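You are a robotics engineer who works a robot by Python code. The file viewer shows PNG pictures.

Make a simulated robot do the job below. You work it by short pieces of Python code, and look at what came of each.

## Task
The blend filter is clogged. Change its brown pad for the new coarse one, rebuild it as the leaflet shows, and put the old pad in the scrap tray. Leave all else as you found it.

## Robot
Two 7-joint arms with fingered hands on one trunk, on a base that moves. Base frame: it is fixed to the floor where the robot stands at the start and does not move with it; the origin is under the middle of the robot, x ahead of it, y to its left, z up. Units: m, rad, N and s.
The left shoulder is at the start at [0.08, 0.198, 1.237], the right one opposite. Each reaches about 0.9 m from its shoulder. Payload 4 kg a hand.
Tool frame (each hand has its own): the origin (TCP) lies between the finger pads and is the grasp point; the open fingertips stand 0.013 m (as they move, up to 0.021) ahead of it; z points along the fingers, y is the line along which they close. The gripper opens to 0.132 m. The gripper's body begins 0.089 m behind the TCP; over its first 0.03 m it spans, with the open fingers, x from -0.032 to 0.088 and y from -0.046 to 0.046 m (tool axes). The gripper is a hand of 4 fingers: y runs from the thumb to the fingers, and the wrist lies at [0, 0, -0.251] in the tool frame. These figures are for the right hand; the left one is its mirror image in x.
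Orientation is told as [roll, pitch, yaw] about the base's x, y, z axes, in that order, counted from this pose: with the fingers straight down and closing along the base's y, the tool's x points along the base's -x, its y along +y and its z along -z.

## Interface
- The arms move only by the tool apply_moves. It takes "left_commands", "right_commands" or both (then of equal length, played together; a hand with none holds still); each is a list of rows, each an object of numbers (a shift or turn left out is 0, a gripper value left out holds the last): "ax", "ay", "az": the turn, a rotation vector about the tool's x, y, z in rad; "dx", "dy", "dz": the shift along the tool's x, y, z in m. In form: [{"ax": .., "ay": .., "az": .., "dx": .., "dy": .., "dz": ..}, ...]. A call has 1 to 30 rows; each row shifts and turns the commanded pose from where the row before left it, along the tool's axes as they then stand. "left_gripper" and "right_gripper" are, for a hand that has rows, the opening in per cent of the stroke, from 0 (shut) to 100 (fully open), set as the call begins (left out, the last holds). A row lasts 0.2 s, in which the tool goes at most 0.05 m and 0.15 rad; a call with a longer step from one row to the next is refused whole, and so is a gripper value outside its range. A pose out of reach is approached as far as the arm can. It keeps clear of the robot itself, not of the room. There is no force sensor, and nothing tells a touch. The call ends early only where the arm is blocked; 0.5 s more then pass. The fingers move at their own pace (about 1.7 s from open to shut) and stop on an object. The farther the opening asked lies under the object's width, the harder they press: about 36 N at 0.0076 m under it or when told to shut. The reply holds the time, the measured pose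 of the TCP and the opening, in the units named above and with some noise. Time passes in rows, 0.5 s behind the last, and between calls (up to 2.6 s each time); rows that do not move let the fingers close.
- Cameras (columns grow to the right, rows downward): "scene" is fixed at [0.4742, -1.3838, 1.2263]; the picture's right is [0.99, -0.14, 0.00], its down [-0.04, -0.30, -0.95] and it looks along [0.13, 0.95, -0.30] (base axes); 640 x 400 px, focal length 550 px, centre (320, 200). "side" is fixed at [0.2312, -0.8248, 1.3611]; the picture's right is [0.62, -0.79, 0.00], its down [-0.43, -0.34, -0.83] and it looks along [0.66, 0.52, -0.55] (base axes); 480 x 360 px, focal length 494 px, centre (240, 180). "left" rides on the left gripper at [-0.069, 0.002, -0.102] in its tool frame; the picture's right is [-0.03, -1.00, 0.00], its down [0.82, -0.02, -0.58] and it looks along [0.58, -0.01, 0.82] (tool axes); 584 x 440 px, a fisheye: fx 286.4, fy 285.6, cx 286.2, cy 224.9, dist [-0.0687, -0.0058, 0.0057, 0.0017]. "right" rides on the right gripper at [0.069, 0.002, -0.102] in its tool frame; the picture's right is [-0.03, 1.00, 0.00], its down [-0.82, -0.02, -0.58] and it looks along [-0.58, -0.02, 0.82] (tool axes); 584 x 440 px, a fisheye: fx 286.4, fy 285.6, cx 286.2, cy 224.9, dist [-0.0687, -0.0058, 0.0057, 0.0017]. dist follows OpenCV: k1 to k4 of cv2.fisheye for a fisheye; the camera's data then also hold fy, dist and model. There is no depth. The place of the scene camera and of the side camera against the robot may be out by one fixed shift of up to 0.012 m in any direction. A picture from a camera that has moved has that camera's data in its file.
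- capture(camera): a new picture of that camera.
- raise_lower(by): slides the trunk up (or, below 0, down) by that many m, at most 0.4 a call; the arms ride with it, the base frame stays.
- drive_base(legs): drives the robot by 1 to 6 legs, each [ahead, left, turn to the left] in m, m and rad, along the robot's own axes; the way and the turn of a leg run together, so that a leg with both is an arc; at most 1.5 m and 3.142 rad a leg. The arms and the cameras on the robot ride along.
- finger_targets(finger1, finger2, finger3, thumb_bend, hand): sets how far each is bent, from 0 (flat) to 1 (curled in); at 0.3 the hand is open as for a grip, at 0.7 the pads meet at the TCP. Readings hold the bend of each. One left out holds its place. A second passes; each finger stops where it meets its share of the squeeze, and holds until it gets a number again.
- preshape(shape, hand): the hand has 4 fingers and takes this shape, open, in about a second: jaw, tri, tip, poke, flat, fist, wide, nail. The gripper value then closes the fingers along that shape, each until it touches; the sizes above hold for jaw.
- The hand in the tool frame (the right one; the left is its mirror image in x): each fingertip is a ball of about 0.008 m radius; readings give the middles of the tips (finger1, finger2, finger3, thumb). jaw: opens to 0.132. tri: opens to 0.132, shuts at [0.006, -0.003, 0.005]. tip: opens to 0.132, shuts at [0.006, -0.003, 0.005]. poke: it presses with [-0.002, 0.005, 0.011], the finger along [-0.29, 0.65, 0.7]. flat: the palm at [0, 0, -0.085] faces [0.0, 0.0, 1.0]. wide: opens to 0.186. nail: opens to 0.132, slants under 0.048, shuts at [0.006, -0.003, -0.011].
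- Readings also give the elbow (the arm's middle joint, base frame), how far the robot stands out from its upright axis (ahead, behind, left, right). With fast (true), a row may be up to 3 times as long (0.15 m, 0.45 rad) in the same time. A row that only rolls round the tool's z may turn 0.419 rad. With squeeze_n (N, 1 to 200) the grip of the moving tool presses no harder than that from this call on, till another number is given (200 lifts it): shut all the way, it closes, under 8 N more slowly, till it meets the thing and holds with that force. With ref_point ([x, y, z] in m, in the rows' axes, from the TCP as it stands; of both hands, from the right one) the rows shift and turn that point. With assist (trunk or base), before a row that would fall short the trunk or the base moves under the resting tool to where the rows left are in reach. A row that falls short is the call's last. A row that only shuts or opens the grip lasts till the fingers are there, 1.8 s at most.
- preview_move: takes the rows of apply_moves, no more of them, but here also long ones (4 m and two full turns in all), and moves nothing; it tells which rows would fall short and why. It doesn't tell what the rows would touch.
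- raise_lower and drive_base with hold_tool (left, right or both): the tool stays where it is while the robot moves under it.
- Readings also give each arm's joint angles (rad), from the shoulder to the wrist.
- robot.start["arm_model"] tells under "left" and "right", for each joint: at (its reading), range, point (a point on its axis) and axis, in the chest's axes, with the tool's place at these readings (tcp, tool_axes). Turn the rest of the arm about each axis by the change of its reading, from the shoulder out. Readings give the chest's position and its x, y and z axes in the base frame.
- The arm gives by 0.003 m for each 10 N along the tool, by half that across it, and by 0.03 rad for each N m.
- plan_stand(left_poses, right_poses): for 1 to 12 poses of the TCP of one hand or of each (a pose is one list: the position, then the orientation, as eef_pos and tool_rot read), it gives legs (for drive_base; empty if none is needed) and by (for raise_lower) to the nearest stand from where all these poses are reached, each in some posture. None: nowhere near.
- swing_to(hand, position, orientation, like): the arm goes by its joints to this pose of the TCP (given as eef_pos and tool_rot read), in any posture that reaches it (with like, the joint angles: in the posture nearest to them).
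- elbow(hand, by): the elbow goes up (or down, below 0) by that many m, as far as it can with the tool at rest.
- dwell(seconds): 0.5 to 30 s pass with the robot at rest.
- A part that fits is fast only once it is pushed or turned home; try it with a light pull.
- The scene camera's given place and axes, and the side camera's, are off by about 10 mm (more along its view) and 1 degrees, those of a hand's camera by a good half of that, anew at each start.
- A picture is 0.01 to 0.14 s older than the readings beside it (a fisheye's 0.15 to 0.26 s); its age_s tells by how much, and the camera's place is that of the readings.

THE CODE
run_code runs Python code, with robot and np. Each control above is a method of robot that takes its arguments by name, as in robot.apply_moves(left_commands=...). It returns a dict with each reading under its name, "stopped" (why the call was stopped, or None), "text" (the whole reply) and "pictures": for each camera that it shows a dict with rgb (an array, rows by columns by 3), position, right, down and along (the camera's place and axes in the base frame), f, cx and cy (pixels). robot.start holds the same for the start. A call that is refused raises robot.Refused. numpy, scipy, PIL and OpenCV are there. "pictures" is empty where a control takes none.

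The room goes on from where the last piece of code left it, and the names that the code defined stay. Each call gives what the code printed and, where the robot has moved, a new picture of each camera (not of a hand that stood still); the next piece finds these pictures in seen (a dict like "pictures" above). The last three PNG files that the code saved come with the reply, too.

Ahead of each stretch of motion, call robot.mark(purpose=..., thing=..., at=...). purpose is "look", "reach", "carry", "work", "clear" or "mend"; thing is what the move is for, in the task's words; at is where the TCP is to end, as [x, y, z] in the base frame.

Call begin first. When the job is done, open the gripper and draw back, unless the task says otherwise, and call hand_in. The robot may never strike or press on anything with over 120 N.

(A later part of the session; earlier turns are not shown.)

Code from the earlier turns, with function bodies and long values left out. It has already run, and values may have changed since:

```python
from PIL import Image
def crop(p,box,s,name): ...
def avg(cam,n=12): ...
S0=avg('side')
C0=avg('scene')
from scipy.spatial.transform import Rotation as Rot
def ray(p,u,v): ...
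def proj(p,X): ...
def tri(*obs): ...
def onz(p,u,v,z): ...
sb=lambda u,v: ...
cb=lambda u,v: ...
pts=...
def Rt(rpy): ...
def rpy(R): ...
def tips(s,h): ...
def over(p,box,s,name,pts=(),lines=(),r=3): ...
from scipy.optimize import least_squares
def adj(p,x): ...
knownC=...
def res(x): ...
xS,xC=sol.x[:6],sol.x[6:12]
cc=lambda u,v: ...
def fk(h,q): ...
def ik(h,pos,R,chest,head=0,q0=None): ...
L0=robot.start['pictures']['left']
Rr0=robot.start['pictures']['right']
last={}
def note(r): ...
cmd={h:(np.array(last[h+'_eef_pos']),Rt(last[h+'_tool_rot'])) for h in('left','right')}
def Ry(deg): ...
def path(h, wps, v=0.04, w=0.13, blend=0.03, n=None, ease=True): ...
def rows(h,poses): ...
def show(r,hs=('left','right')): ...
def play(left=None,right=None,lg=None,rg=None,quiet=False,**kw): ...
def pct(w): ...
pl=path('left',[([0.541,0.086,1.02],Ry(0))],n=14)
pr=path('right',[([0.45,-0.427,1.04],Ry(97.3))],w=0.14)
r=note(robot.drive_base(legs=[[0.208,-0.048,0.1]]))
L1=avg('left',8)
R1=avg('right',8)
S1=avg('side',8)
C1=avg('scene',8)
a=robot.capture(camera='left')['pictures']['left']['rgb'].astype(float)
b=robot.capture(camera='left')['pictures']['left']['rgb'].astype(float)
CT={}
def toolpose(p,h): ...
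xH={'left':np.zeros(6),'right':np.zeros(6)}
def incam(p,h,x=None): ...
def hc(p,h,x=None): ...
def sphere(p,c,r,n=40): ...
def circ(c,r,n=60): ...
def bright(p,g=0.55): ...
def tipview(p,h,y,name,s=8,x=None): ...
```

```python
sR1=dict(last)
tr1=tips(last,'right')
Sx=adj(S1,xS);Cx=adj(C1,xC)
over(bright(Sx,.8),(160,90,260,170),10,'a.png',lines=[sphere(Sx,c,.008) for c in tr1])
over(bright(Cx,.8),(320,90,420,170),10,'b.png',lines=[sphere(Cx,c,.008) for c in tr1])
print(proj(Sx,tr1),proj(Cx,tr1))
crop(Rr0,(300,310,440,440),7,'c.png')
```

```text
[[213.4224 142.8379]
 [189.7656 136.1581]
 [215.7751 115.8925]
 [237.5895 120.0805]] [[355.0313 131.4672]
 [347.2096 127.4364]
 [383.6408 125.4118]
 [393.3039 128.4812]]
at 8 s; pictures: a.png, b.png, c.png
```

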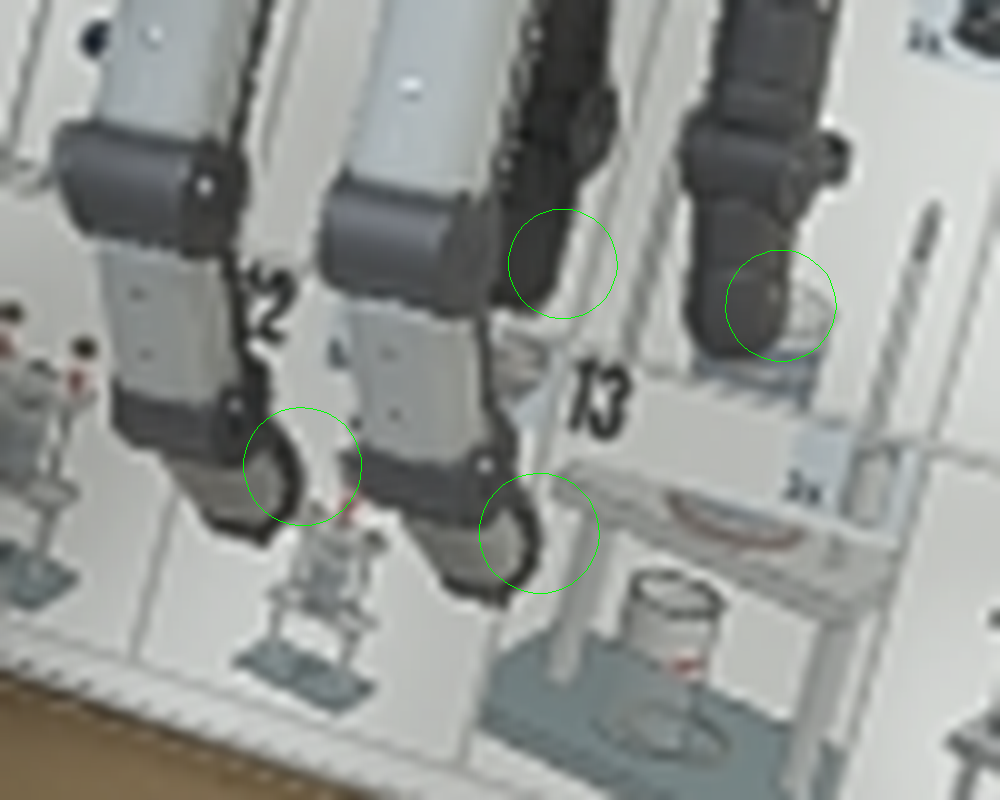

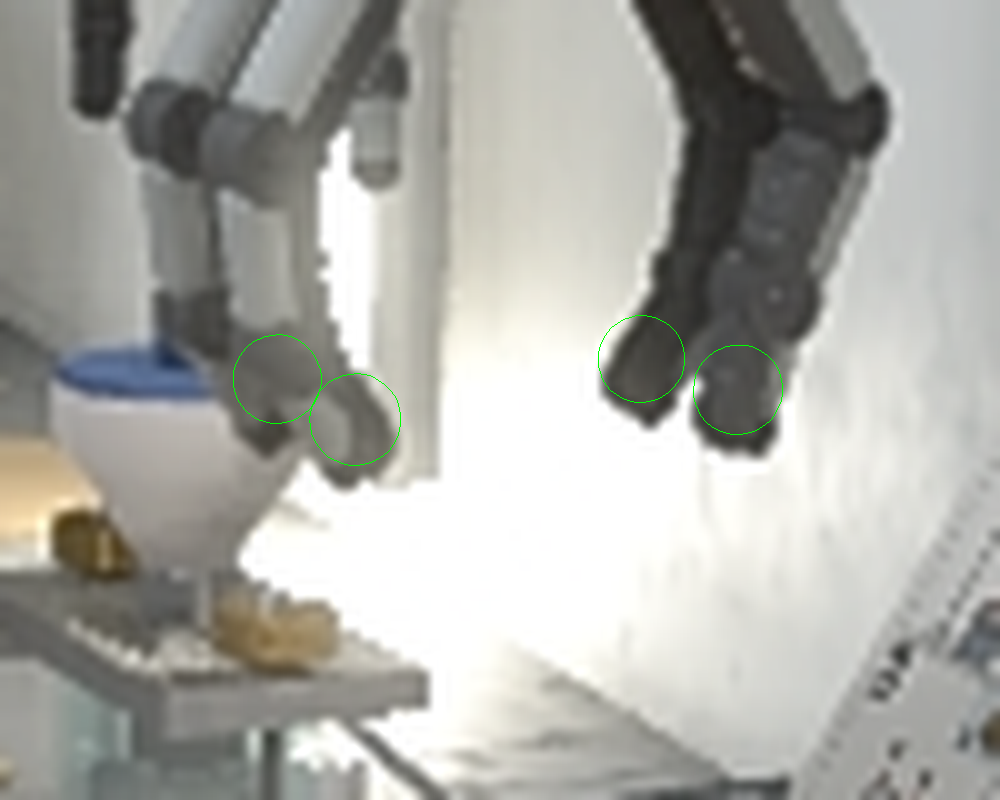

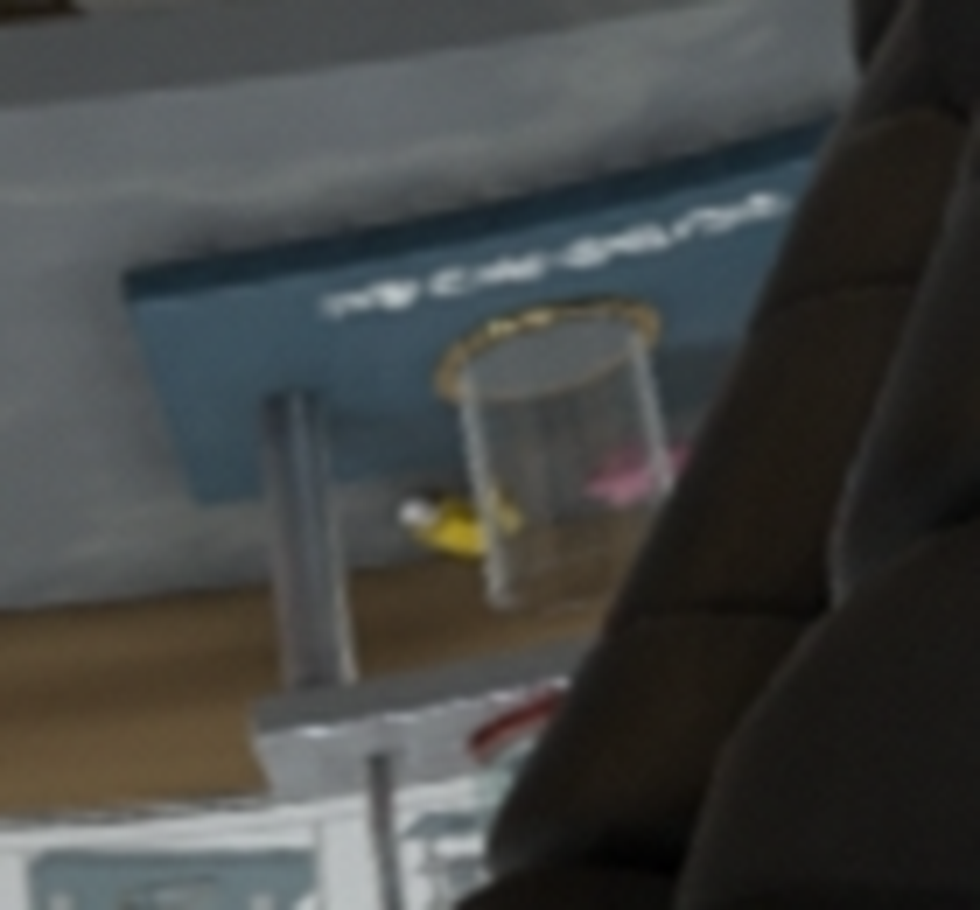

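```python
PIC={'S':(S0,'S'),'C':(C0,'C'),'L1':(L1,'left'),'R1':(R1,'right'),'R0':(Rr0,'right')}
OBS=[]
def ob(pic,box,s,d,sig=.6):
    for k,v in d.items(): OBS.append((pic,k,box[0]+v[0]/s-.5,box[1]+v[1]/s-.5,v[2] if len(v)>2 else sig))
ob('S',(0,80),5,{k:v[0] for k,v in pts.items() if k not in('brown','yellow','whitecup','tray corner')})
ob('C',(240,100),5,{k:v[1] for k,v in pts.items() if k not in('brown','yellow','whitecup','tray corner','nutL','nutR')})
ob('S',(70,95),9,{'rodR':(703,950),'rodL':(299,826)})
ob('C',(305,110),11,{'rodR':(463,990)})
ob('R1',(210,150),5,{'base BR':(111,62),'base FR':(537,54),'mid BR':(162,275),'mid FR':(462,270),'top BR':(129,603),'top FR':(466,606),'nutR':(297,716),'knobtop':(307,1105),'rodR':(314,357),'pad':(135,1105,1.)})
ob('L1',(430,130),6,{'base BL':(95,182),'base BR':(511,207),'mid BR':(636,443),'mid FL':(348,680,1.),'top BL':(535,745),'top BR':(818,677),'top FL':(440,962),'nutL':(562,900),'nutR':(778,822),'knobtop':(785,1032),'rodL':(333,576)})
ob('L1',(20,20),6,{'cup':(705,218),'pad':(581,707),'cross':(525,420)})
ob('S',(0,70),8,{'cup':(243,383),'cross':(18,425,1.5)})
ob('C',(260,130),8,{'pad':(436,293)})
ob('R0',(300,310),7,{'base FR':(127,303),'base BR':(195,505,1.),'mid FR':(252,738),'rodR':(380,760)})
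KN=[('C',X,u,v,1.) for X,u,v in knownC]
KN+=[('S',tr1[3],160+737/10-.5,90+305/10-.5,1.),('S',tr1[0],160+487/10-.5,90+545/10-.5,1.5),('S',tr1[1],160+247/10-.5,90+482/10-.5,1.5)]
KN+=[('C',tr1[3],320+735/10-.5,90+405/10-.5,1.),('C',tr1[2],320+645/10-.5,90+372/10-.5,1.),('C',tr1[0],320+350/10-.5,90+432/10-.5,1.)]
EDG=[]
def edges(h,p,y,orig,lst,s=8):
    i=0
    for sx in(1,-1):
        for sy in(1,-1):
            for kind,val in lst[i].items():
                o=orig[i][0] if kind in'lr' else orig[i][1]; off=(i%2 if kind in'lr' else i//2)*480
                EDG.append((h,p,np.array([0.018*sx,y*sy,0.005]),kind,o+(val-off)/s-.5))
            i+=1
edges('left',L0,.074,[(116,210),(393,215),(100,149),(413,156)],[{'t':137,'r':313},{'t':155,'l':584},{'t':595,'r':320},{'t':603,'l':573}])
edges('right',Rr0,.074,[(413,149),(100,156),(396,210),(119,215)],[{'l':153},{'t':10,'r':668},{'t':548,'l':158},{'t':552,'r':685}])
edges('right',R1,.0376,[(343,146),(168,150),(333,212),(181,215)],[{'l':75},{'r':702},{'t':535,'l':90},{'t':535,'r':718}])
MP=dict(cx=.671,cy=-.225,yaw=.21,zb=.764,zm=.855,zt=.952,Lb=.085,Wb=.06,Lm=.07,Wm=.035,Lt=.064,Wt=.03,rod=.048,zr=.967,zk=1.021,ob=0.,rv=.008)
FREE={'cup':[.81,.32,.78],'pad':[.686,.34,.775],'cross':[.76,.38,.77]}
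def mpt(k,m,fr):
    if k in fr: return fr[k]
    c=np.array([m['cx'],m['cy'],0]);ex=np.array([np.cos(m['yaw']),np.sin(m['yaw']),0]);ey=np.array([-ex[1],ex[0],0]);ez=np.array([0,0,1.])
    if k=='knobtop': return c+ez*m['zk']
    if k[:3]=='nut': return c+ez*m['zr']+ey*m['rod']*(1 if k[3]=='L' else -1)
    if k[:3]=='rod': return c+ez*m['zm']+ey*m['rod']*(1 if k[3]=='L' else -1)
    a,b=k.split();a=a[0];return c+ez*m['z'+a]+ex*(m['W'+a]*(1 if b[0]=='B' else -1)+(m['ob'] if a=='b' else 0))+ey*m['L'+a]*(1 if b[1]=='L' else -1)
def BA(verbose=True):
    global xS,xC,CAM
    mk=list(MP);fk_=list(FREE);hp=[k for k,v in PIC.items() if v[1] in xH]
    def unpack(x):
        m=dict(zip(mk,x[24:24+len(mk)]));i=24+len(mk);fr={k:x[i+3*j:i+3*j+3] for j,k in enumerate(fk_)};i+=3*len(fk_)
        cams={'S':adj(S0,x[:6]),'C':adj(C0,x[6:12])};xh={'left':x[12:18],'right':x[18:24]};pr=[]
        for j,k in enumerate(hp):
            e=x[i+6*j:i+6*j+6];cams[k]=adj(hc(PIC[k][0],PIC[k][1],xh[PIC[k][1]]),e);pr+=list(e[:3]/.001)+list(e[3:]/.002)
        return m,fr,cams,xh,pr
    def res(x):
        m,fr,cams,xh,pr=unpack(x);r=[]
        for pic,k,u,v,s in OBS: r+=list((proj(cams[pic],mpt(k,m,fr))[0]-(u,v))/s)
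        for pic,X,u,v,s in KN: r+=list((proj(cams[pic],X)[0]-(u,v))/s)
        for h,p,c,kind,val in EDG:
            q=incam(p,h,xh[h]);uv=proj(q,sphere(q,c,m['rv'],48));r.append(({'l':uv[:,0].min(),'r':uv[:,0].max(),'t':uv[:,1].min(),'b':uv[:,1].max()}[kind]-val)/1.0)
        r+=pr+list(x[:12]/.012)+list(x[12:15]/.006)+list(x[15:18]/.01)+list(x[18:21]/.006)+list(x[21:24]/.01)+[(m['rv']-.008)/.0005]
        return np.array(r)
    x0=np.concatenate([xS,xC,xH['left'],xH['right'],list(MP.values())]+[FREE[k] for k in fk_]+[np.zeros(6*len(hp))])
    s=least_squares(res,x0,x_scale=.001,loss='soft_l1',f_scale=2)
    m,fr,CAM,xh,pr=unpack(s.x);MP.update(m);FREE.update(fr);xH.update(xh);xS,xC=s.x[:6],s.x[6:12]
    sd=np.sqrt(np.diag(np.linalg.pinv(s.jac.T@s.jac)))
    print('S',xS,'C',xC);print(xH);print({k:(round(float(v),4),round(float(e),4)) for (k,v),e in zip(MP.items(),sd[24:])});print(FREE)
    for i,o in enumerate(OBS):
        if np.abs(s.fun[2*i:2*i+2]).max()>1.8: print('  big',o[:2],s.fun[2*i:2*i+2]*o[4])
    n=2*len(OBS);print('KN',s.fun[n:n+2*len(KN)].round(1));n+=2*len(KN);print('EDG',s.fun[n:n+len(EDG)].round(1))
    i=24+len(mk)+3*len(fk_)
    for j,k in enumerate(hp): print(k,s.x[i+6*j:i+6*j+6])
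BA()
```

```text
S [ 0.0017 -0.007   0.0007 -0.0096 -0.0044 -0.001 ] C [ 0.0039 -0.0015 -0.0068 -0.0073  0.0044  0.0088]
{'left': array([ 0.    , -0.0023,  0.0009, -0.    , -0.0033, -0.0058]), 'right': array([-0.0099,  0.0033,  0.0095, -0.006 , -0.0095, -0.0077])}
{'cx': (0.669, 0.0007), 'cy': (-0.239, 0.0009), 'yaw': (0.2192, 0.0041), 'zb': (0.7701, 0.0011), 'zm': (0.8615, 0.0009), 'zt': (0.9571, 0.0008), 'Lb': (0.0842, 0.0005), 'Wb': (0.0588, 0.0004), 'Lm': (0.0695, 0.0005), 'Wm': (0.0334, 0.0004), 'Lt': (0.0617, 0.0006), 'Wt': (0.0295, 0.0003), 'rod': (0.0479, 0.0005), 'zr': (0.9725, 0.0009), 'zk': (1.0261, 0.0009), 'ob': (0.0003, 0.0005), 'rv': (0.0078, 0.0003)}
{'cup': array([0.8063, 0.301 , 0.7866]), 'pad': array([0.6864, 0.344 , 0.7763]), 'cross': array([0.7609, 0.3634, 0.7691])}
  big ('S', 'top BR') [-0.4625 -2.0006]
  big ('L1', 'mid FL') [-19.2066   2.5246]
  big ('L1', 'top BL') [1.2025 0.2341]
KN [ 0.1 -0.1 -0.5  0.1  0.2  0.6  0.9 -0.9  0.2  0.3 -0.1  1.  -0.8  0.3 -0.2 -0.6  0.2 -0.9 -0.1 -0.2 -0.7 -0.   0.2 -0. ]
EDG [-0.6 -0.2 -1.   0.2  0.8 -0.3  0.7  0.   0.4  0.4 -0.1 -0.3 -0.1 -0.5 -0.8 -0.3  1.   0.  -0.3  0.   0.1]
L1 [ 0.0001 -0.0004 -0.0001 -0.0003 -0.      0.0001]
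R1 [-0.0001  0.0009  0.0005  0.0011  0.0005  0.0001]
R0 [ 0.0001  0.0003 -0.0002  0.0001  0.0004  0.0004]
at 8 s; pictures: none, as the robot has not moved
```

```python
OBS=[o for o in OBS if o[:2]!=('L1','mid FL')]
BA()
def ax(z,side=0): return mpt('knobtop',MP,{})*[1,1,0]+[0,0,z]+side*MP['rod']*np.array([-np.sin(MP['yaw']),np.cos(MP['yaw']),0])
Ls=[circ(ax(1.012),.031),circ(ax(1.002),.031),circ(ax(.969),.0095),circ(ax(.969,1),.0135),circ(ax(.969,-1),.0135),circ(ax(.958,-1),.0135),circ(ax(.958,1),.0135),circ(ax(.8635),.032),circ(ax(.92),.024)]
over(CAM['C'],(305,110,375,215),11,'a.png',lines=Ls)
over(CAM['R1'],(225,220,320,385),7,'b.png',lines=Ls)
over(CAM['L1'],(480,190,584,320),9,'c.png',lines=Ls)
```

```text
S [ 0.0006 -0.0072  0.0007 -0.0092 -0.0049 -0.0019] C [ 0.0034 -0.0018 -0.0068 -0.0072  0.0043  0.0084]
{'left': array([ 0.0003, -0.0023,  0.0008,  0.    , -0.0055, -0.006 ]), 'right': array([-0.0099,  0.0033,  0.0094, -0.006 , -0.0094, -0.0076])}
{'cx': (0.6691, 0.0007), 'cy': (-0.2387, 0.0009), 'yaw': (0.2184, 0.0041), 'zb': (0.7699, 0.0011), 'zm': (0.8614, 0.0009), 'zt': (0.957, 0.0008), 'Lb': (0.0844, 0.0005), 'Wb': (0.0589, 0.0004), 'Lm': (0.0698, 0.0005), 'Wm': (0.0336, 0.0004), 'Lt': (0.0617, 0.0006), 'Wt': (0.0295, 0.0003), 'rod': (0.0479, 0.0005), 'zr': (0.9724, 0.0009), 'zk': (1.026, 0.0009), 'ob': (0.0004, 0.0005), 'rv': (0.0078, 0.0003)}
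{'cup': array([0.8067, 0.3008, 0.7871]), 'pad': array([0.6868, 0.3439, 0.7763]), 'cross': array([0.7614, 0.3631, 0.7696])}
  big ('S', 'top BR') [-0.4796 -1.9706]
  big ('L1', 'top BL') [1.0901 0.221 ]
KN [ 0.1 -0.1 -0.5  0.1  0.2  0.6  1.  -0.9  0.2  0.3 -0.1  1.  -0.8  0.3 -0.2 -0.6  0.2 -0.9 -0.2 -0.2 -0.7 -0.   0.2 -0. ]
EDG [-0.6 -0.3 -0.9  0.3  0.7 -0.3  0.7 -0.   0.3  0.4 -0.1 -0.3 -0.1 -0.5 -0.8 -0.3  1.   0.  -0.3  0.   0.1]
L1 [ 0.     -0.0005 -0.0001 -0.0003 -0.0001  0.0002]
R1 [-0.      0.0009  0.0006  0.0011  0.0004 -0.    ]
R0 [ 0.      0.0004 -0.0002  0.0002  0.0004  0.0005]
at 8 s; pictures: a.png, b.png, c.png
```

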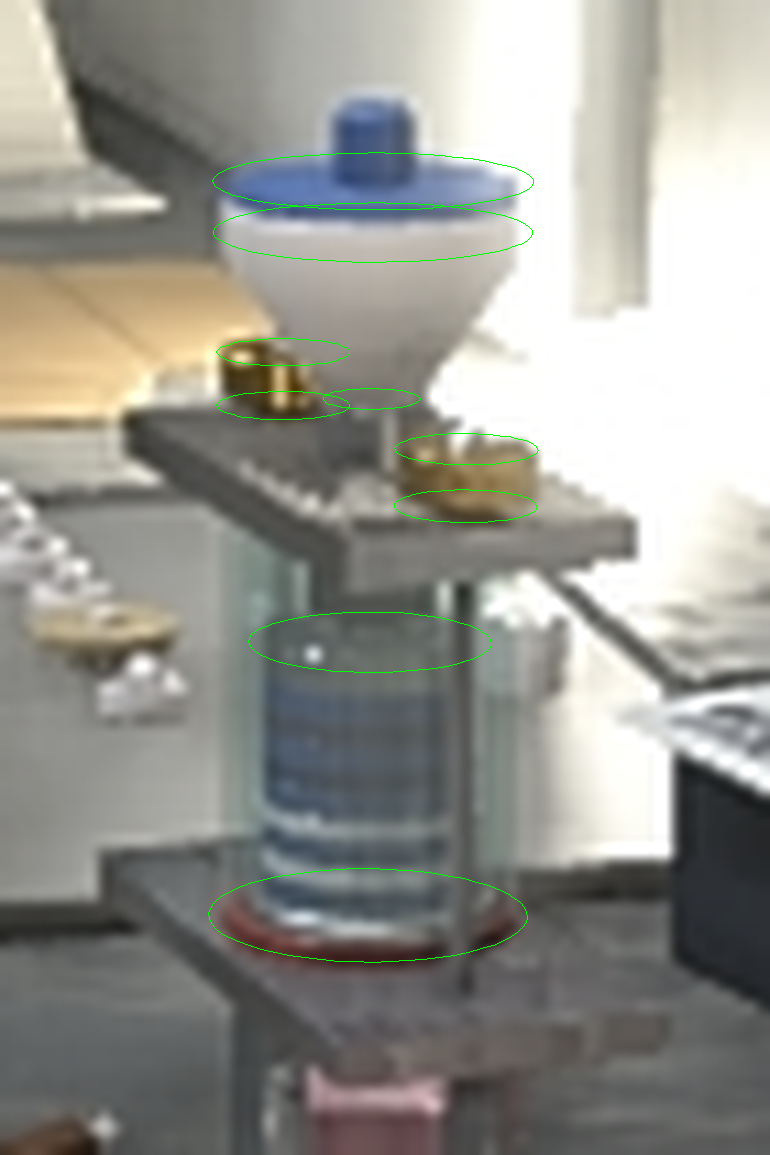

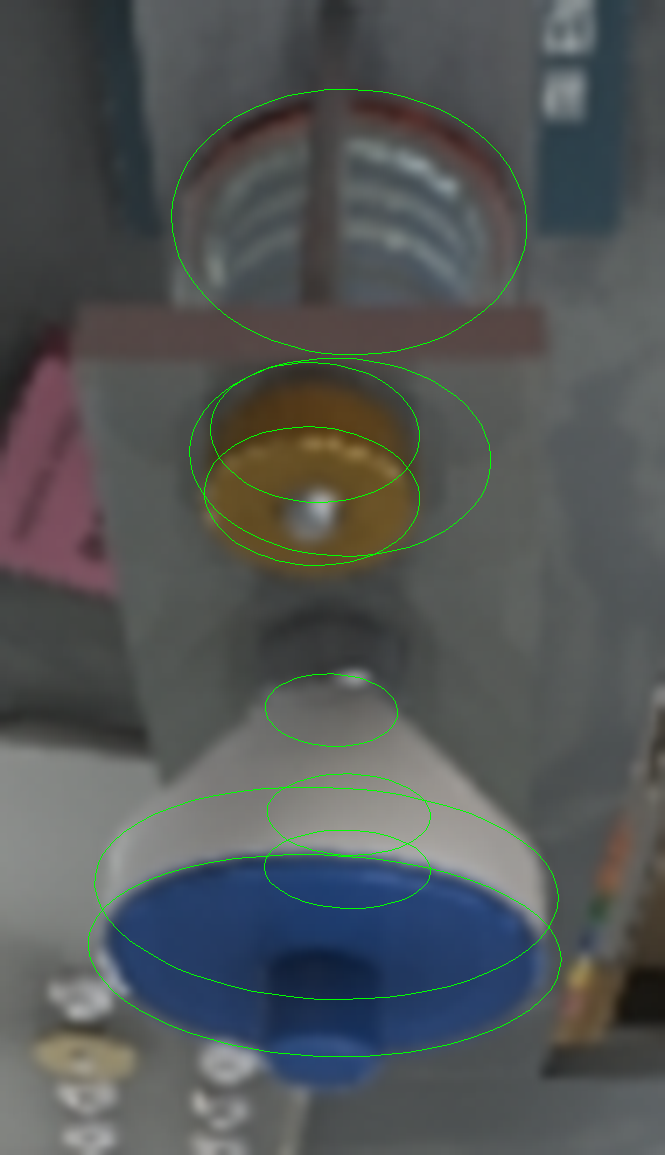

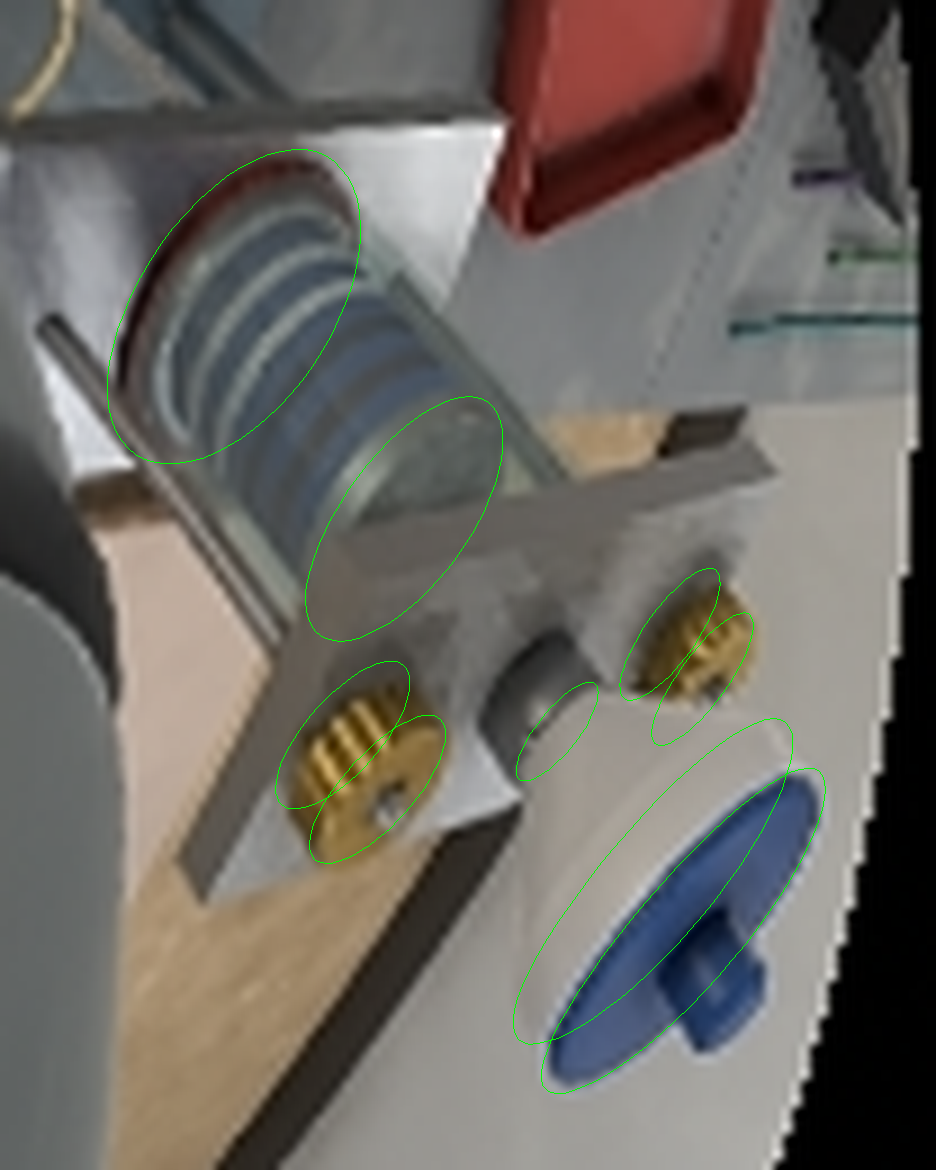

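```python
for h,p in(('left',L1),('right',R1)):
    t,R=toolpose(p,h); cmd[h]=((t+np.array(last[h+'_eef_pos']))/2,Ry(np.degrees((rpy(R)[2]+last[h+'_tool_rot'][2])/2)))
print(cmd)
YF=90+np.degrees(MP['yaw'])
robot.mark(purpose='reach',thing='funnel',at=ax(1.008).tolist())
ps=path('left',[(ax(1.075)+[0.0,0.12,0],Ry(75)),(ax(1.06),Ry(YF))],w=0.14,blend=0.06)
print(len(ps),robot.preview_move(left_commands=rows('left',ps))['text'])
r=play(left=ps,lg=pct(0.074))
def snap(h,n=6):
    p=avg(h,n);t,R=toolpose(p,h);print(h,'cam-pose',t,rpy(R),'minus cmd',t-cmd[h][0],'reading minus cmd',np.array(last[h+'_eef_pos'])-cmd[h][0]);return p
L2=snap('left');R2=snap('right')
q=hc(L2,'left')
Ls=[circ(ax(1.011),.029),circ(ax(1.026),.008),circ(ax(.970,1),.0138),circ(ax(.970,-1),.0138)]
def rect(a): return [mpt(a+' '+k,MP,{}) for k in('FL','FR','BR','BL','FL')]
def dens(P,n=12): P=np.array(P);return np.concatenate([np.linspace(P[i],P[i+1],n) for i in range(len(P)-1)])
over(q,(190,40,390,280),4,'a.png',lines=Ls+[dens(rect('top')),dens(rect('mid')),dens(rect('base'))])
```

```text
{'left': (array([0.7375, 0.106 , 1.0218]), array([[-0.9951, -0.0984,  0.    ],
       [-0.0984,  0.9951,  0.    ],
       [ 0.    ,  0.    , -1.    ]])), 'right': (array([ 0.6967, -0.4166,  1.0407]), array([[ 0.2208, -0.9753,  0.    ],
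       [-0.9753, -0.2208,  0.    ],
       [ 0.    ,  0.    , -1.    ]]))}
14 every row is in reach
left fingertips at the last pose, as now bent (base frame): [[0.591, -0.239, 1.056], [0.599, -0.274, 1.056], [0.744, -0.242, 1.055], [0.736, -0.207, 1.055]]
t 11.9 stopped None chest [0.2109, -0.0391, 1.3535]
  left [0.6687, -0.2396, 1.0601] [0.001, -0.003, 1.788] w 0.0736 cmd [ 0.6691 -0.2387  1.06  ] q [-0.894, 0.716, 0.52, 0.812, 1.892, 2.812, -0.236]
left cam-pose [ 0.668  -0.2388  1.0623] [ 0.0019 -0.0024  1.789 ] minus cmd [-0.0011 -0.0002  0.0023] reading minus cmd [-0.0004 -0.0009  0.0001]
right cam-pose [ 0.6943 -0.4175  1.0404] [ 0.0002 -0.0022  1.7924] minus cmd [-0.0024 -0.0009 -0.0003] reading minus cmd [-0.0007 -0.0003  0.0015]
at 12 s; pictures: scene, left, side, a.png
```

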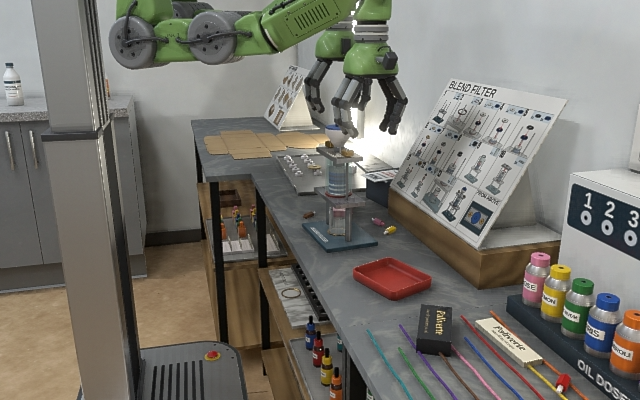

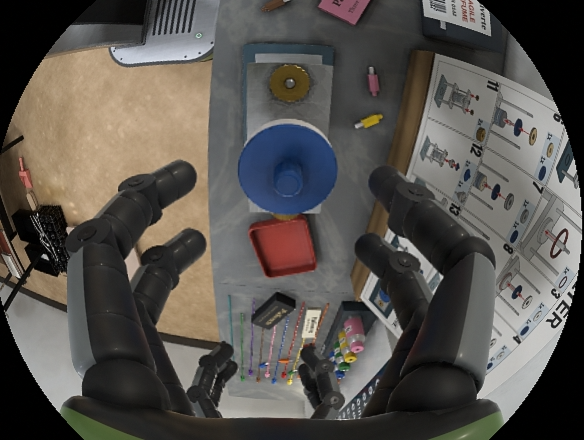

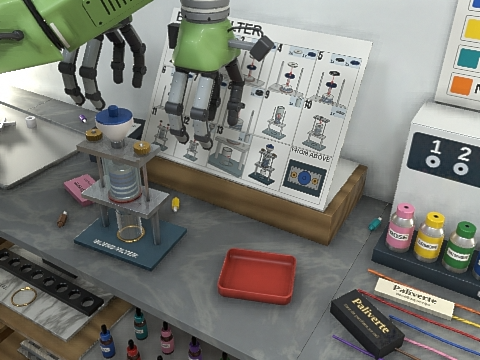

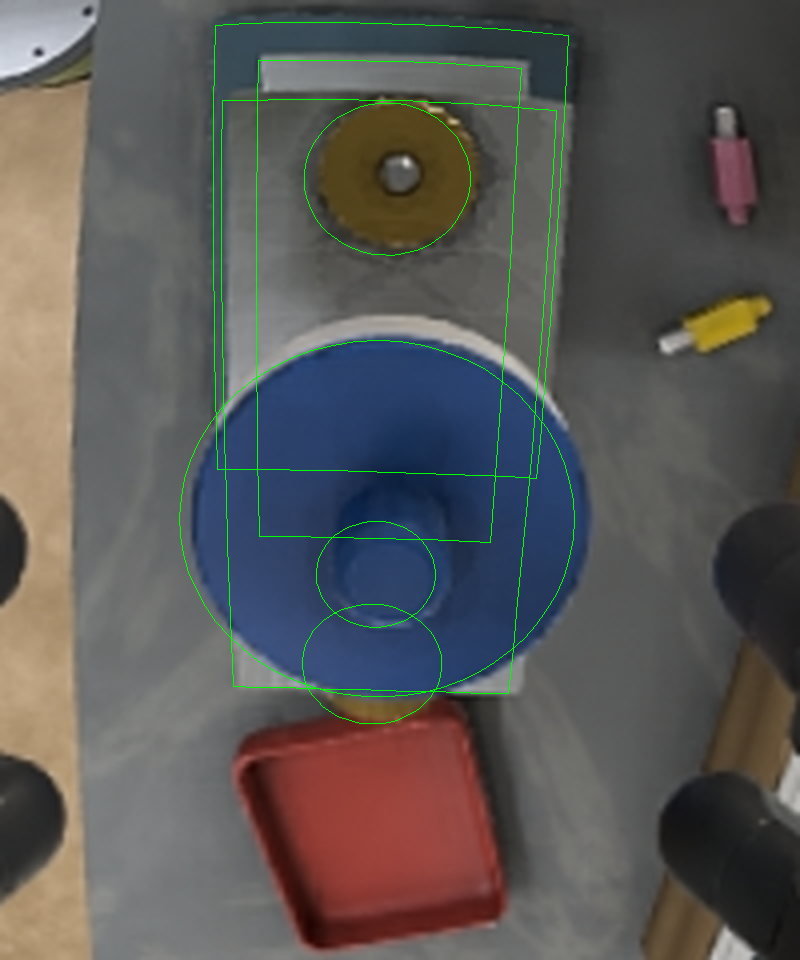

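```python
RES={'left':[],'right':[]}
def setpose(p,h,t,R):
    q=dict(p);q['position']=t+R@CT[h][0];q['right'],q['down'],q['along']=(R@CT[h][1]).T;return q
def snap(h,n=6,v=True):
    p=avg(h,n);t,R=toolpose(p,h);e=np.array(last[h+'_eef_pos'])
    RES[h]+=[t-cmd[h][0],e-cmd[h][0]]
    Rm=Rot.from_matrix(np.array([R,Rt(last[h+'_tool_rot'])])).mean().as_matrix()
    off=np.mean(RES[h][-16:],0)
    if v: print(h,'cam-cmd',t-cmd[h][0],'read-cmd',e-cmd[h][0],'mean',off,'rot err',Rot.from_matrix(Rm@cmd[h][1].T).as_rotvec())
    q=setpose(p,h,cmd[h][0],Rm);q['cmd']=cmd[h][0].copy();return q
L2=snap('left');R2=snap('right')
PIC['L2']=(L2,'left'); PIC['R1']=(setpose(R1,'right',*toolpose(R2,'right')),'right'); PIC['L1']=(setpose(L1,'left',np.array([0.7375,0.106,1.0218]),toolpose(L1,'left')[1]),'left')
ob('L2',(190,40),4,{'base FL':(219,22),'base BL':(574,32),'mid FL':(262,57),'mid BL':(529,61),'top FL':(230,93),'top BL':(573,105),'top BR':(523,693),'nutL':(399,174),'knobtop':(389,574)},.4)
BA()
im=Image.fromarray(L2['rgb']).crop((400,40,584,320)).rotate(90,expand=True);im.resize((im.width*5,im.height*5),Image.LANCZOS).save('a.png')
```

```text
left cam-cmd [-0.0011 -0.0002  0.0023] read-cmd [-0.0004 -0.0009  0.0001] mean [-0.0007 -0.0005  0.0012] rot err [ 0.0023  0.002  -0.0007]
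right cam-cmd [-0.0024 -0.0009 -0.0003] read-cmd [-0.0007 -0.0003  0.0015] mean [-0.0015 -0.0006  0.0006] rot err [ 0.0016 -0.     -0.0002]
S [ 0.0006 -0.007   0.0002 -0.0087 -0.0054 -0.0018] C [ 0.0031 -0.0027 -0.0069 -0.0069  0.004   0.0079]
{'left': array([ 0.0003, -0.002 ,  0.0009,  0.0008, -0.0057, -0.0068]), 'right': array([-0.0098,  0.0032,  0.0096, -0.0067, -0.01  , -0.0084])}
{'cx': (0.6698, 0.0006), 'cy': (-0.2375, 0.0007), 'yaw': (0.2198, 0.003), 'zb': (0.7694, 0.001), 'zm': (0.861, 0.0009), 'zt': (0.9567, 0.0008), 'Lb': (0.0843, 0.0005), 'Wb': (0.0589, 0.0003), 'Lm': (0.0699, 0.0004), 'Wm': (0.0338, 0.0003), 'Lt': (0.0617, 0.0003), 'Wt': (0.0298, 0.0002), 'rod': (0.0478, 0.0003), 'zr': (0.972, 0.0009), 'zk': (1.0259, 0.0008), 'ob': (0.0003, 0.0004), 'rv': (0.0078, 0.0003)}
{'cup': array([0.8066, 0.3006, 0.788 ]), 'pad': array([0.6873, 0.3435, 0.7769]), 'cross': array([0.7615, 0.3625, 0.7704])}
  big ('S', 'top BR') [-0.4316 -2.1287]
  big ('L1', 'top BL') [1.2696 0.0462]
KN [ 0.1 -0.2 -0.5  0.   0.2  0.5  0.9 -1.   0.1  0.3 -0.2  1.  -0.6  0.5 -0.1 -0.5  0.3 -0.8 -0.4 -0.2 -1.   0.   0.1 -0. ]
EDG [-0.6 -0.1 -0.9  0.5  0.6 -0.   0.7  0.3  0.4  0.3 -0.2 -0.3 -0.1 -0.5 -0.9 -0.3  1.1  0.1 -0.3  0.   0.1]
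L1 [ 0.0003 -0.0003  0.0002 -0.0002 -0.      0.0007]
R1 [ 0.0006  0.0011  0.0005  0.0014  0.0002 -0.0005]
R0 [-0.      0.0008 -0.0003  0.0004  0.0006  0.0011]
L2 [-0.0016 -0.0009 -0.0002 -0.0002  0.0007 -0.0009]
at 12 s; pictures: a.png
```

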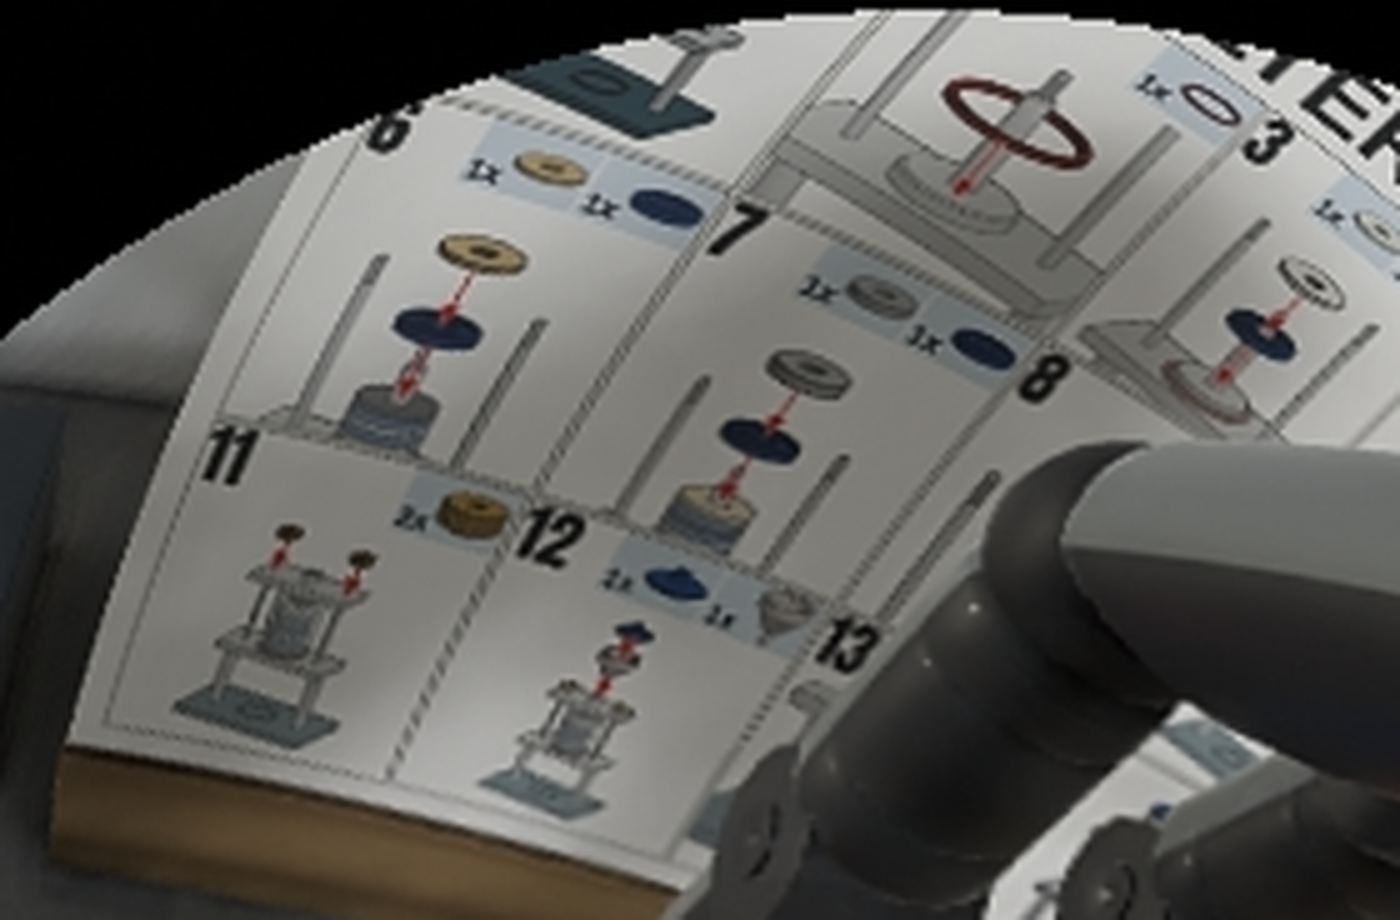

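```python
from scipy.ndimage import map_coordinates, gaussian_filter
def edgepts(p,c,r,angs=None,W=4,n=72,ch=None,sign=0):
    im=gaussian_filter(p['rgb'].astype(float),(.6,.6,0));t=np.linspace(0,2*np.pi,n,endpoint=False) if angs is None else np.radians(angs)
    E=np.stack([np.cos(t),np.sin(t),0*t],1);a=proj(p,c+r*E);T=proj(p,c+r*(E+1e-3*np.stack([-E[:,1],E[:,0],0*t],1)))-a
    N=np.stack([T[:,1],-T[:,0]],1);N/=np.linalg.norm(N,axis=1)[:,None];N*=np.sign(np.sum(N*(a-proj(p,c)),1))[:,None]
    s=np.arange(-W,W+.01,.25);out=[]
    for ai,ni in zip(a,N):
        q=ai+np.outer(s,ni);v=np.stack([map_coordinates(im[...,k],[q[:,1],q[:,0]],order=1) for k in range(3)],1)
        if ch is None: g=np.linalg.norm(np.gradient(v,axis=0),axis=1)
        else: g=np.gradient(v@np.array(ch,float));g=np.abs(g) if sign==0 else g*sign
        g=np.convolve(g,[1,2,3,2,1],'same')/9;i=g.argmax()
        if 1<i<len(s)-2 and g[i]>.6:
            d=.5*(g[i-1]-g[i+1])/(g[i-1]-2*g[i]+g[i+1]-1e-9);out.append(ai+ni*(s[i]+.25*d))
    return np.array(out)
def fitc(views,c,r,free='xy',it=2,**kw):
    # views: list of (picture, angles or None); fits a level circle
    x=np.array(list(c)+[r],float);idx=['xyzr'.index(k) for k in free]
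    for j in range(it):
        Rs=[]
        for p,an in views:
            e=edgepts(p,x[:3],x[3],an,**kw);Rs+=[ray(p,*uv) for uv in e]
        O=np.array([a for a,b in Rs]);D=np.array([b for a,b in Rs])
        def f(y):
            z=x.copy();z[idx]=y;P=O+D*((z[2]-O[:,2])/D[:,2])[:,None];return (np.linalg.norm(P[:,:2]-z[:2],axis=1)-z[3])*1000
        s=least_squares(f,x[idx],loss='cauchy',f_scale=.25,x_scale=.001);x[idx]=s.x
    print('fit',x,'n',len(O),'med',np.median(np.abs(s.fun)).round(2));return x
q=hc(L2,'left')
x=fitc([(q,None)],ax(1.011)+[.002,0,0],.029,'xyr');x=fitc([(q,None)],x[:3],.029,'xyz')
print(onz(q,190+389/4-.5,40+574/4-.5,1.026),onz(q,190+399/4-.5,40+174/4-.5,.972),ax(.972,1))
x=fitc([(q,None)],ax(.970,1)+[.002,0,0],.0135,'xyr',ch=[1,0,-1],sign=-1)
x=fitc([(hc(R2,'right'),np.arange(-170,10,5))],ax(1.011),.029,'xy')
```

```text
fit [ 0.6716 -0.2369  1.011   0.029 ] n 72 med 0.13
fit [ 0.6717 -0.237   1.0108  0.029 ] n 72 med 0.14
[ 0.6714 -0.2367  1.026 ] [ 0.6612 -0.19    0.972 ] [ 0.6594 -0.1909  0.972 ]
fit [ 0.6613 -0.1898  0.97    0.0131] n 72 med 0.08
fit [ 0.6713 -0.2413  1.011   0.029 ] n 36 med 0.47
at 12 s; pictures: none, as the robot has not moved
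```

```python
AXL=np.array([0.6716,-0.2369,0])
EY=np.array([-np.sin(MP['yaw']),np.cos(MP['yaw']),0]);EZ=np.array([0,0,1.])
def hold(h,n=1): return [cmd[h]]*n
def grip(h,g,sq=None,n=1):
    kw={} if sq is None else {'squeeze_n':sq}
    r=play(**{h:hold(h,n),h[0]+'g':g},**kw);print('  tips',r[h+'_fingertips'],'bend',r[h+'_bend']);return r
r=play(left=path('left',[(AXL+EZ*1.008,None)],v=0.02))
r=grip('left',0,10)
L3=snap('left');R3=snap('right')
over(bright(hc(R3,'right'),.7),(215,290,330,400),8,'a.png')
crop(avg('side',4),(60,60,180,180),8,'b.png')
```

```text
t 13.3 stopped None chest [0.2105, -0.0403, 1.3555]
  left [0.6706, -0.2394, 1.0084] [0.001, -0.003, 1.786] w 0.0736 cmd [ 0.6716 -0.2369  1.008 ] q [-0.89, 0.717, 0.339, 0.909, 2.096, 2.58, -0.038]
t 15.4 stopped None chest [0.2104, -0.0403, 1.3555]
  left [0.6704, -0.2393, 1.0083] [0.001, -0.003, 1.786] w 0.0418 cmd [ 0.6716 -0.2369  1.008 ] q [-0.89, 0.716, 0.34, 0.911, 2.094, 2.58, -0.038]
  tips [[-0.018, 0.0294, 0.005], [0.0177, 0.0272, 0.0054], [0.018, -0.0276, 0.0046], [-0.0192, -0.0272, 0.0051]] bend [0.57, 0.58, 0.58, 0.57]
left cam-cmd [-0.0002 -0.0014  0.0018] read-cmd [-0.0012 -0.0024  0.0003] mean [-0.0007 -0.0012  0.0011] rot err [ 0.0017  0.0028 -0.0022]
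right cam-cmd [-0.0009 -0.0001 -0.0001] read-cmd [-0.0006 -0.0008  0.0013] mean [-0.0011 -0.0005  0.0006] rot err [ 0.0034 -0.0003  0.0007]
at 15 s; pictures: scene, left, side, a.png, b.png
```

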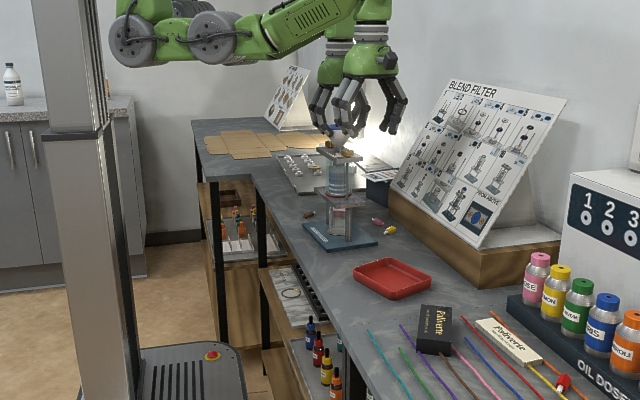

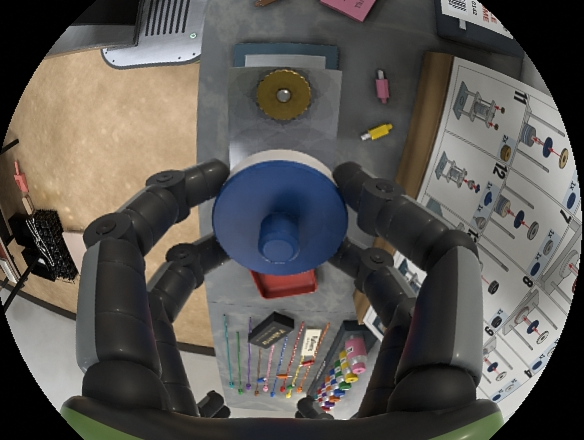

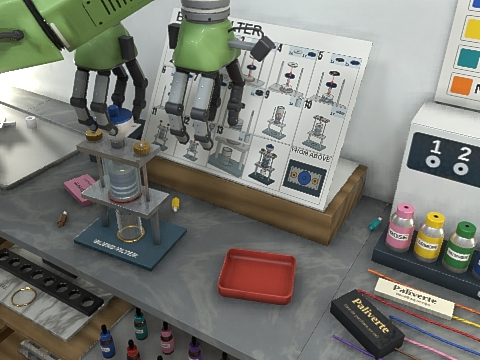

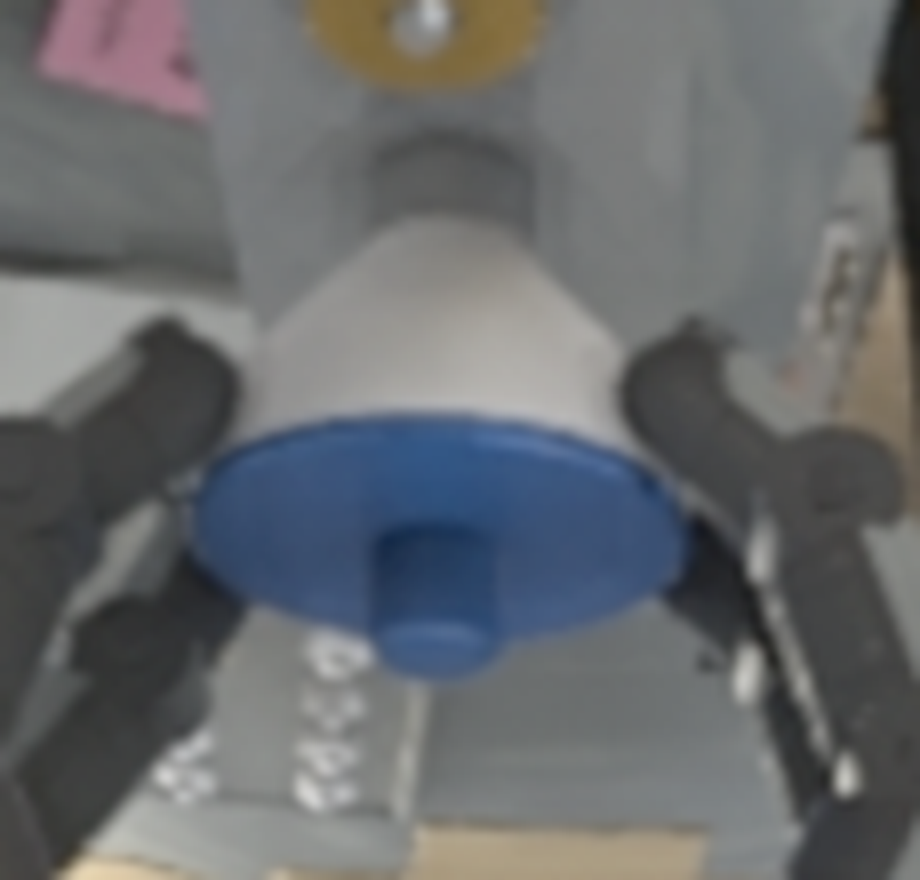

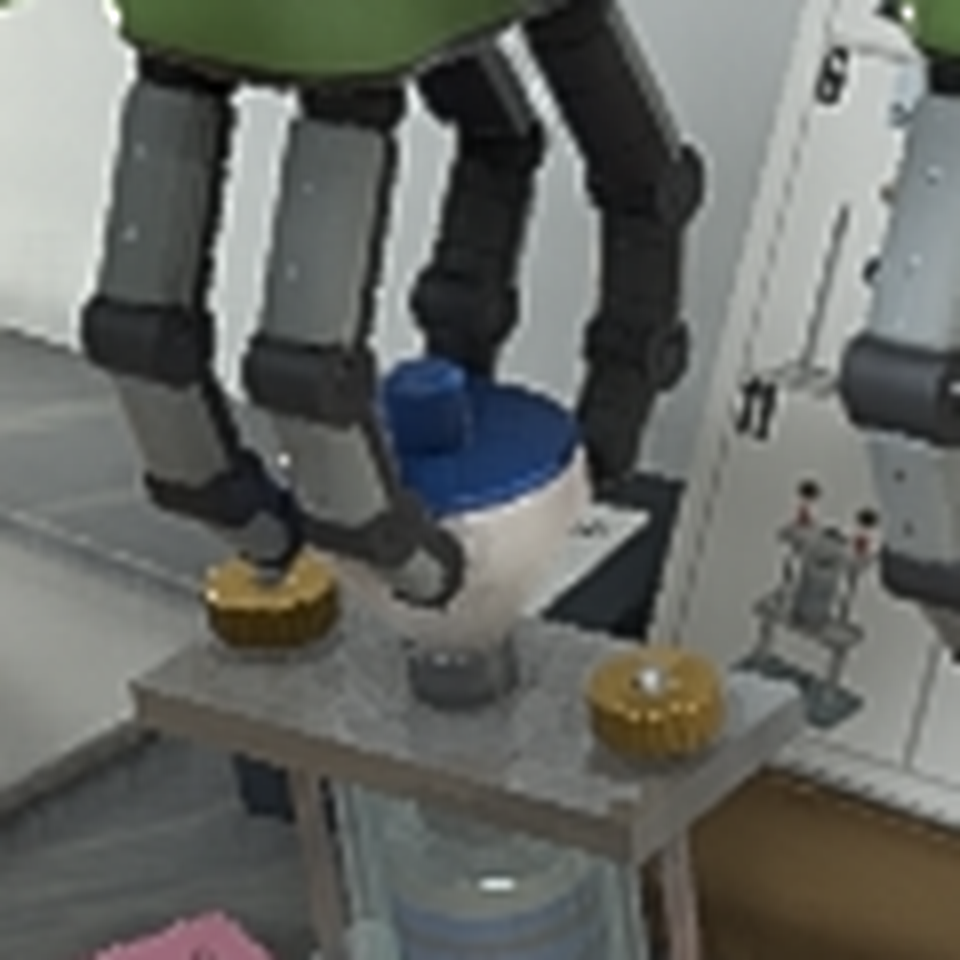

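```python
def intool(h,X): return cmd[h][1].T@(np.array(X[:3])-cmd[h][0])
q=hc(L3,'left');x=fitc([(q,None)],AXL+EZ*1.011,.029,'xyz');print(intool('left',x))
x=fitc([(q,None)],AXL+EY*.0478+EZ*.970,.0131,'xyz',ch=[1,0,-1],sign=-1)
robot.mark(purpose='carry',thing='funnel',at=[0.807,0.301,0.83])
r=play(left=path('left',[(AXL+EZ*1.06,None)],v=0.012))
L4=snap('left');R4=snap('right')
q=hc(L4,'left');x=fitc([(q,None)],AXL+EZ*1.063,.029,'xyz');print(intool('left',x))
S4=adj(avg('side',4),xS);C4=adj(avg('scene',4),xC)
over(bright(hc(R4,'right'),.7),(215,270,330,440),6,'a.png')
over(S4,(60,50,180,180),8,'b.png',pts=[ax(z) for z in np.arange(.96,1.08,.01)])
```

```text
fit [ 0.671  -0.2365  1.0119  0.029 ] n 72 med 0.26
[-0.0005  0.0006 -0.0039]
fit [ 0.6607 -0.1899  0.9697  0.0131] n 72 med 0.08
t 17.0 stopped None chest [0.2104, -0.0404, 1.3555]
  left [0.6707, -0.2389, 1.0615] [0.001, -0.003, 1.788] w 0.0418 cmd [ 0.6716 -0.2369  1.06  ] q [-0.888, 0.71, 0.538, 0.791, 1.927, 2.773, -0.206]
left cam-cmd [-0.0009 -0.0014  0.0005] read-cmd [-0.0009 -0.002   0.0015] mean [-0.0008 -0.0014  0.0011] rot err [ 0.0026  0.003  -0.0009]
right cam-cmd [-0.0009 -0.0001 -0.0001] read-cmd [-0.0006 -0.0008  0.0013] mean [-0.001  -0.0005  0.0006] rot err [ 0.0034 -0.0003  0.0007]
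fit [ 0.6711 -0.2364  1.064   0.029 ] n 72 med 0.26
[-0.0006  0.0004 -0.004 ]
at 17 s; pictures: scene, left, side, a.png, b.png
```

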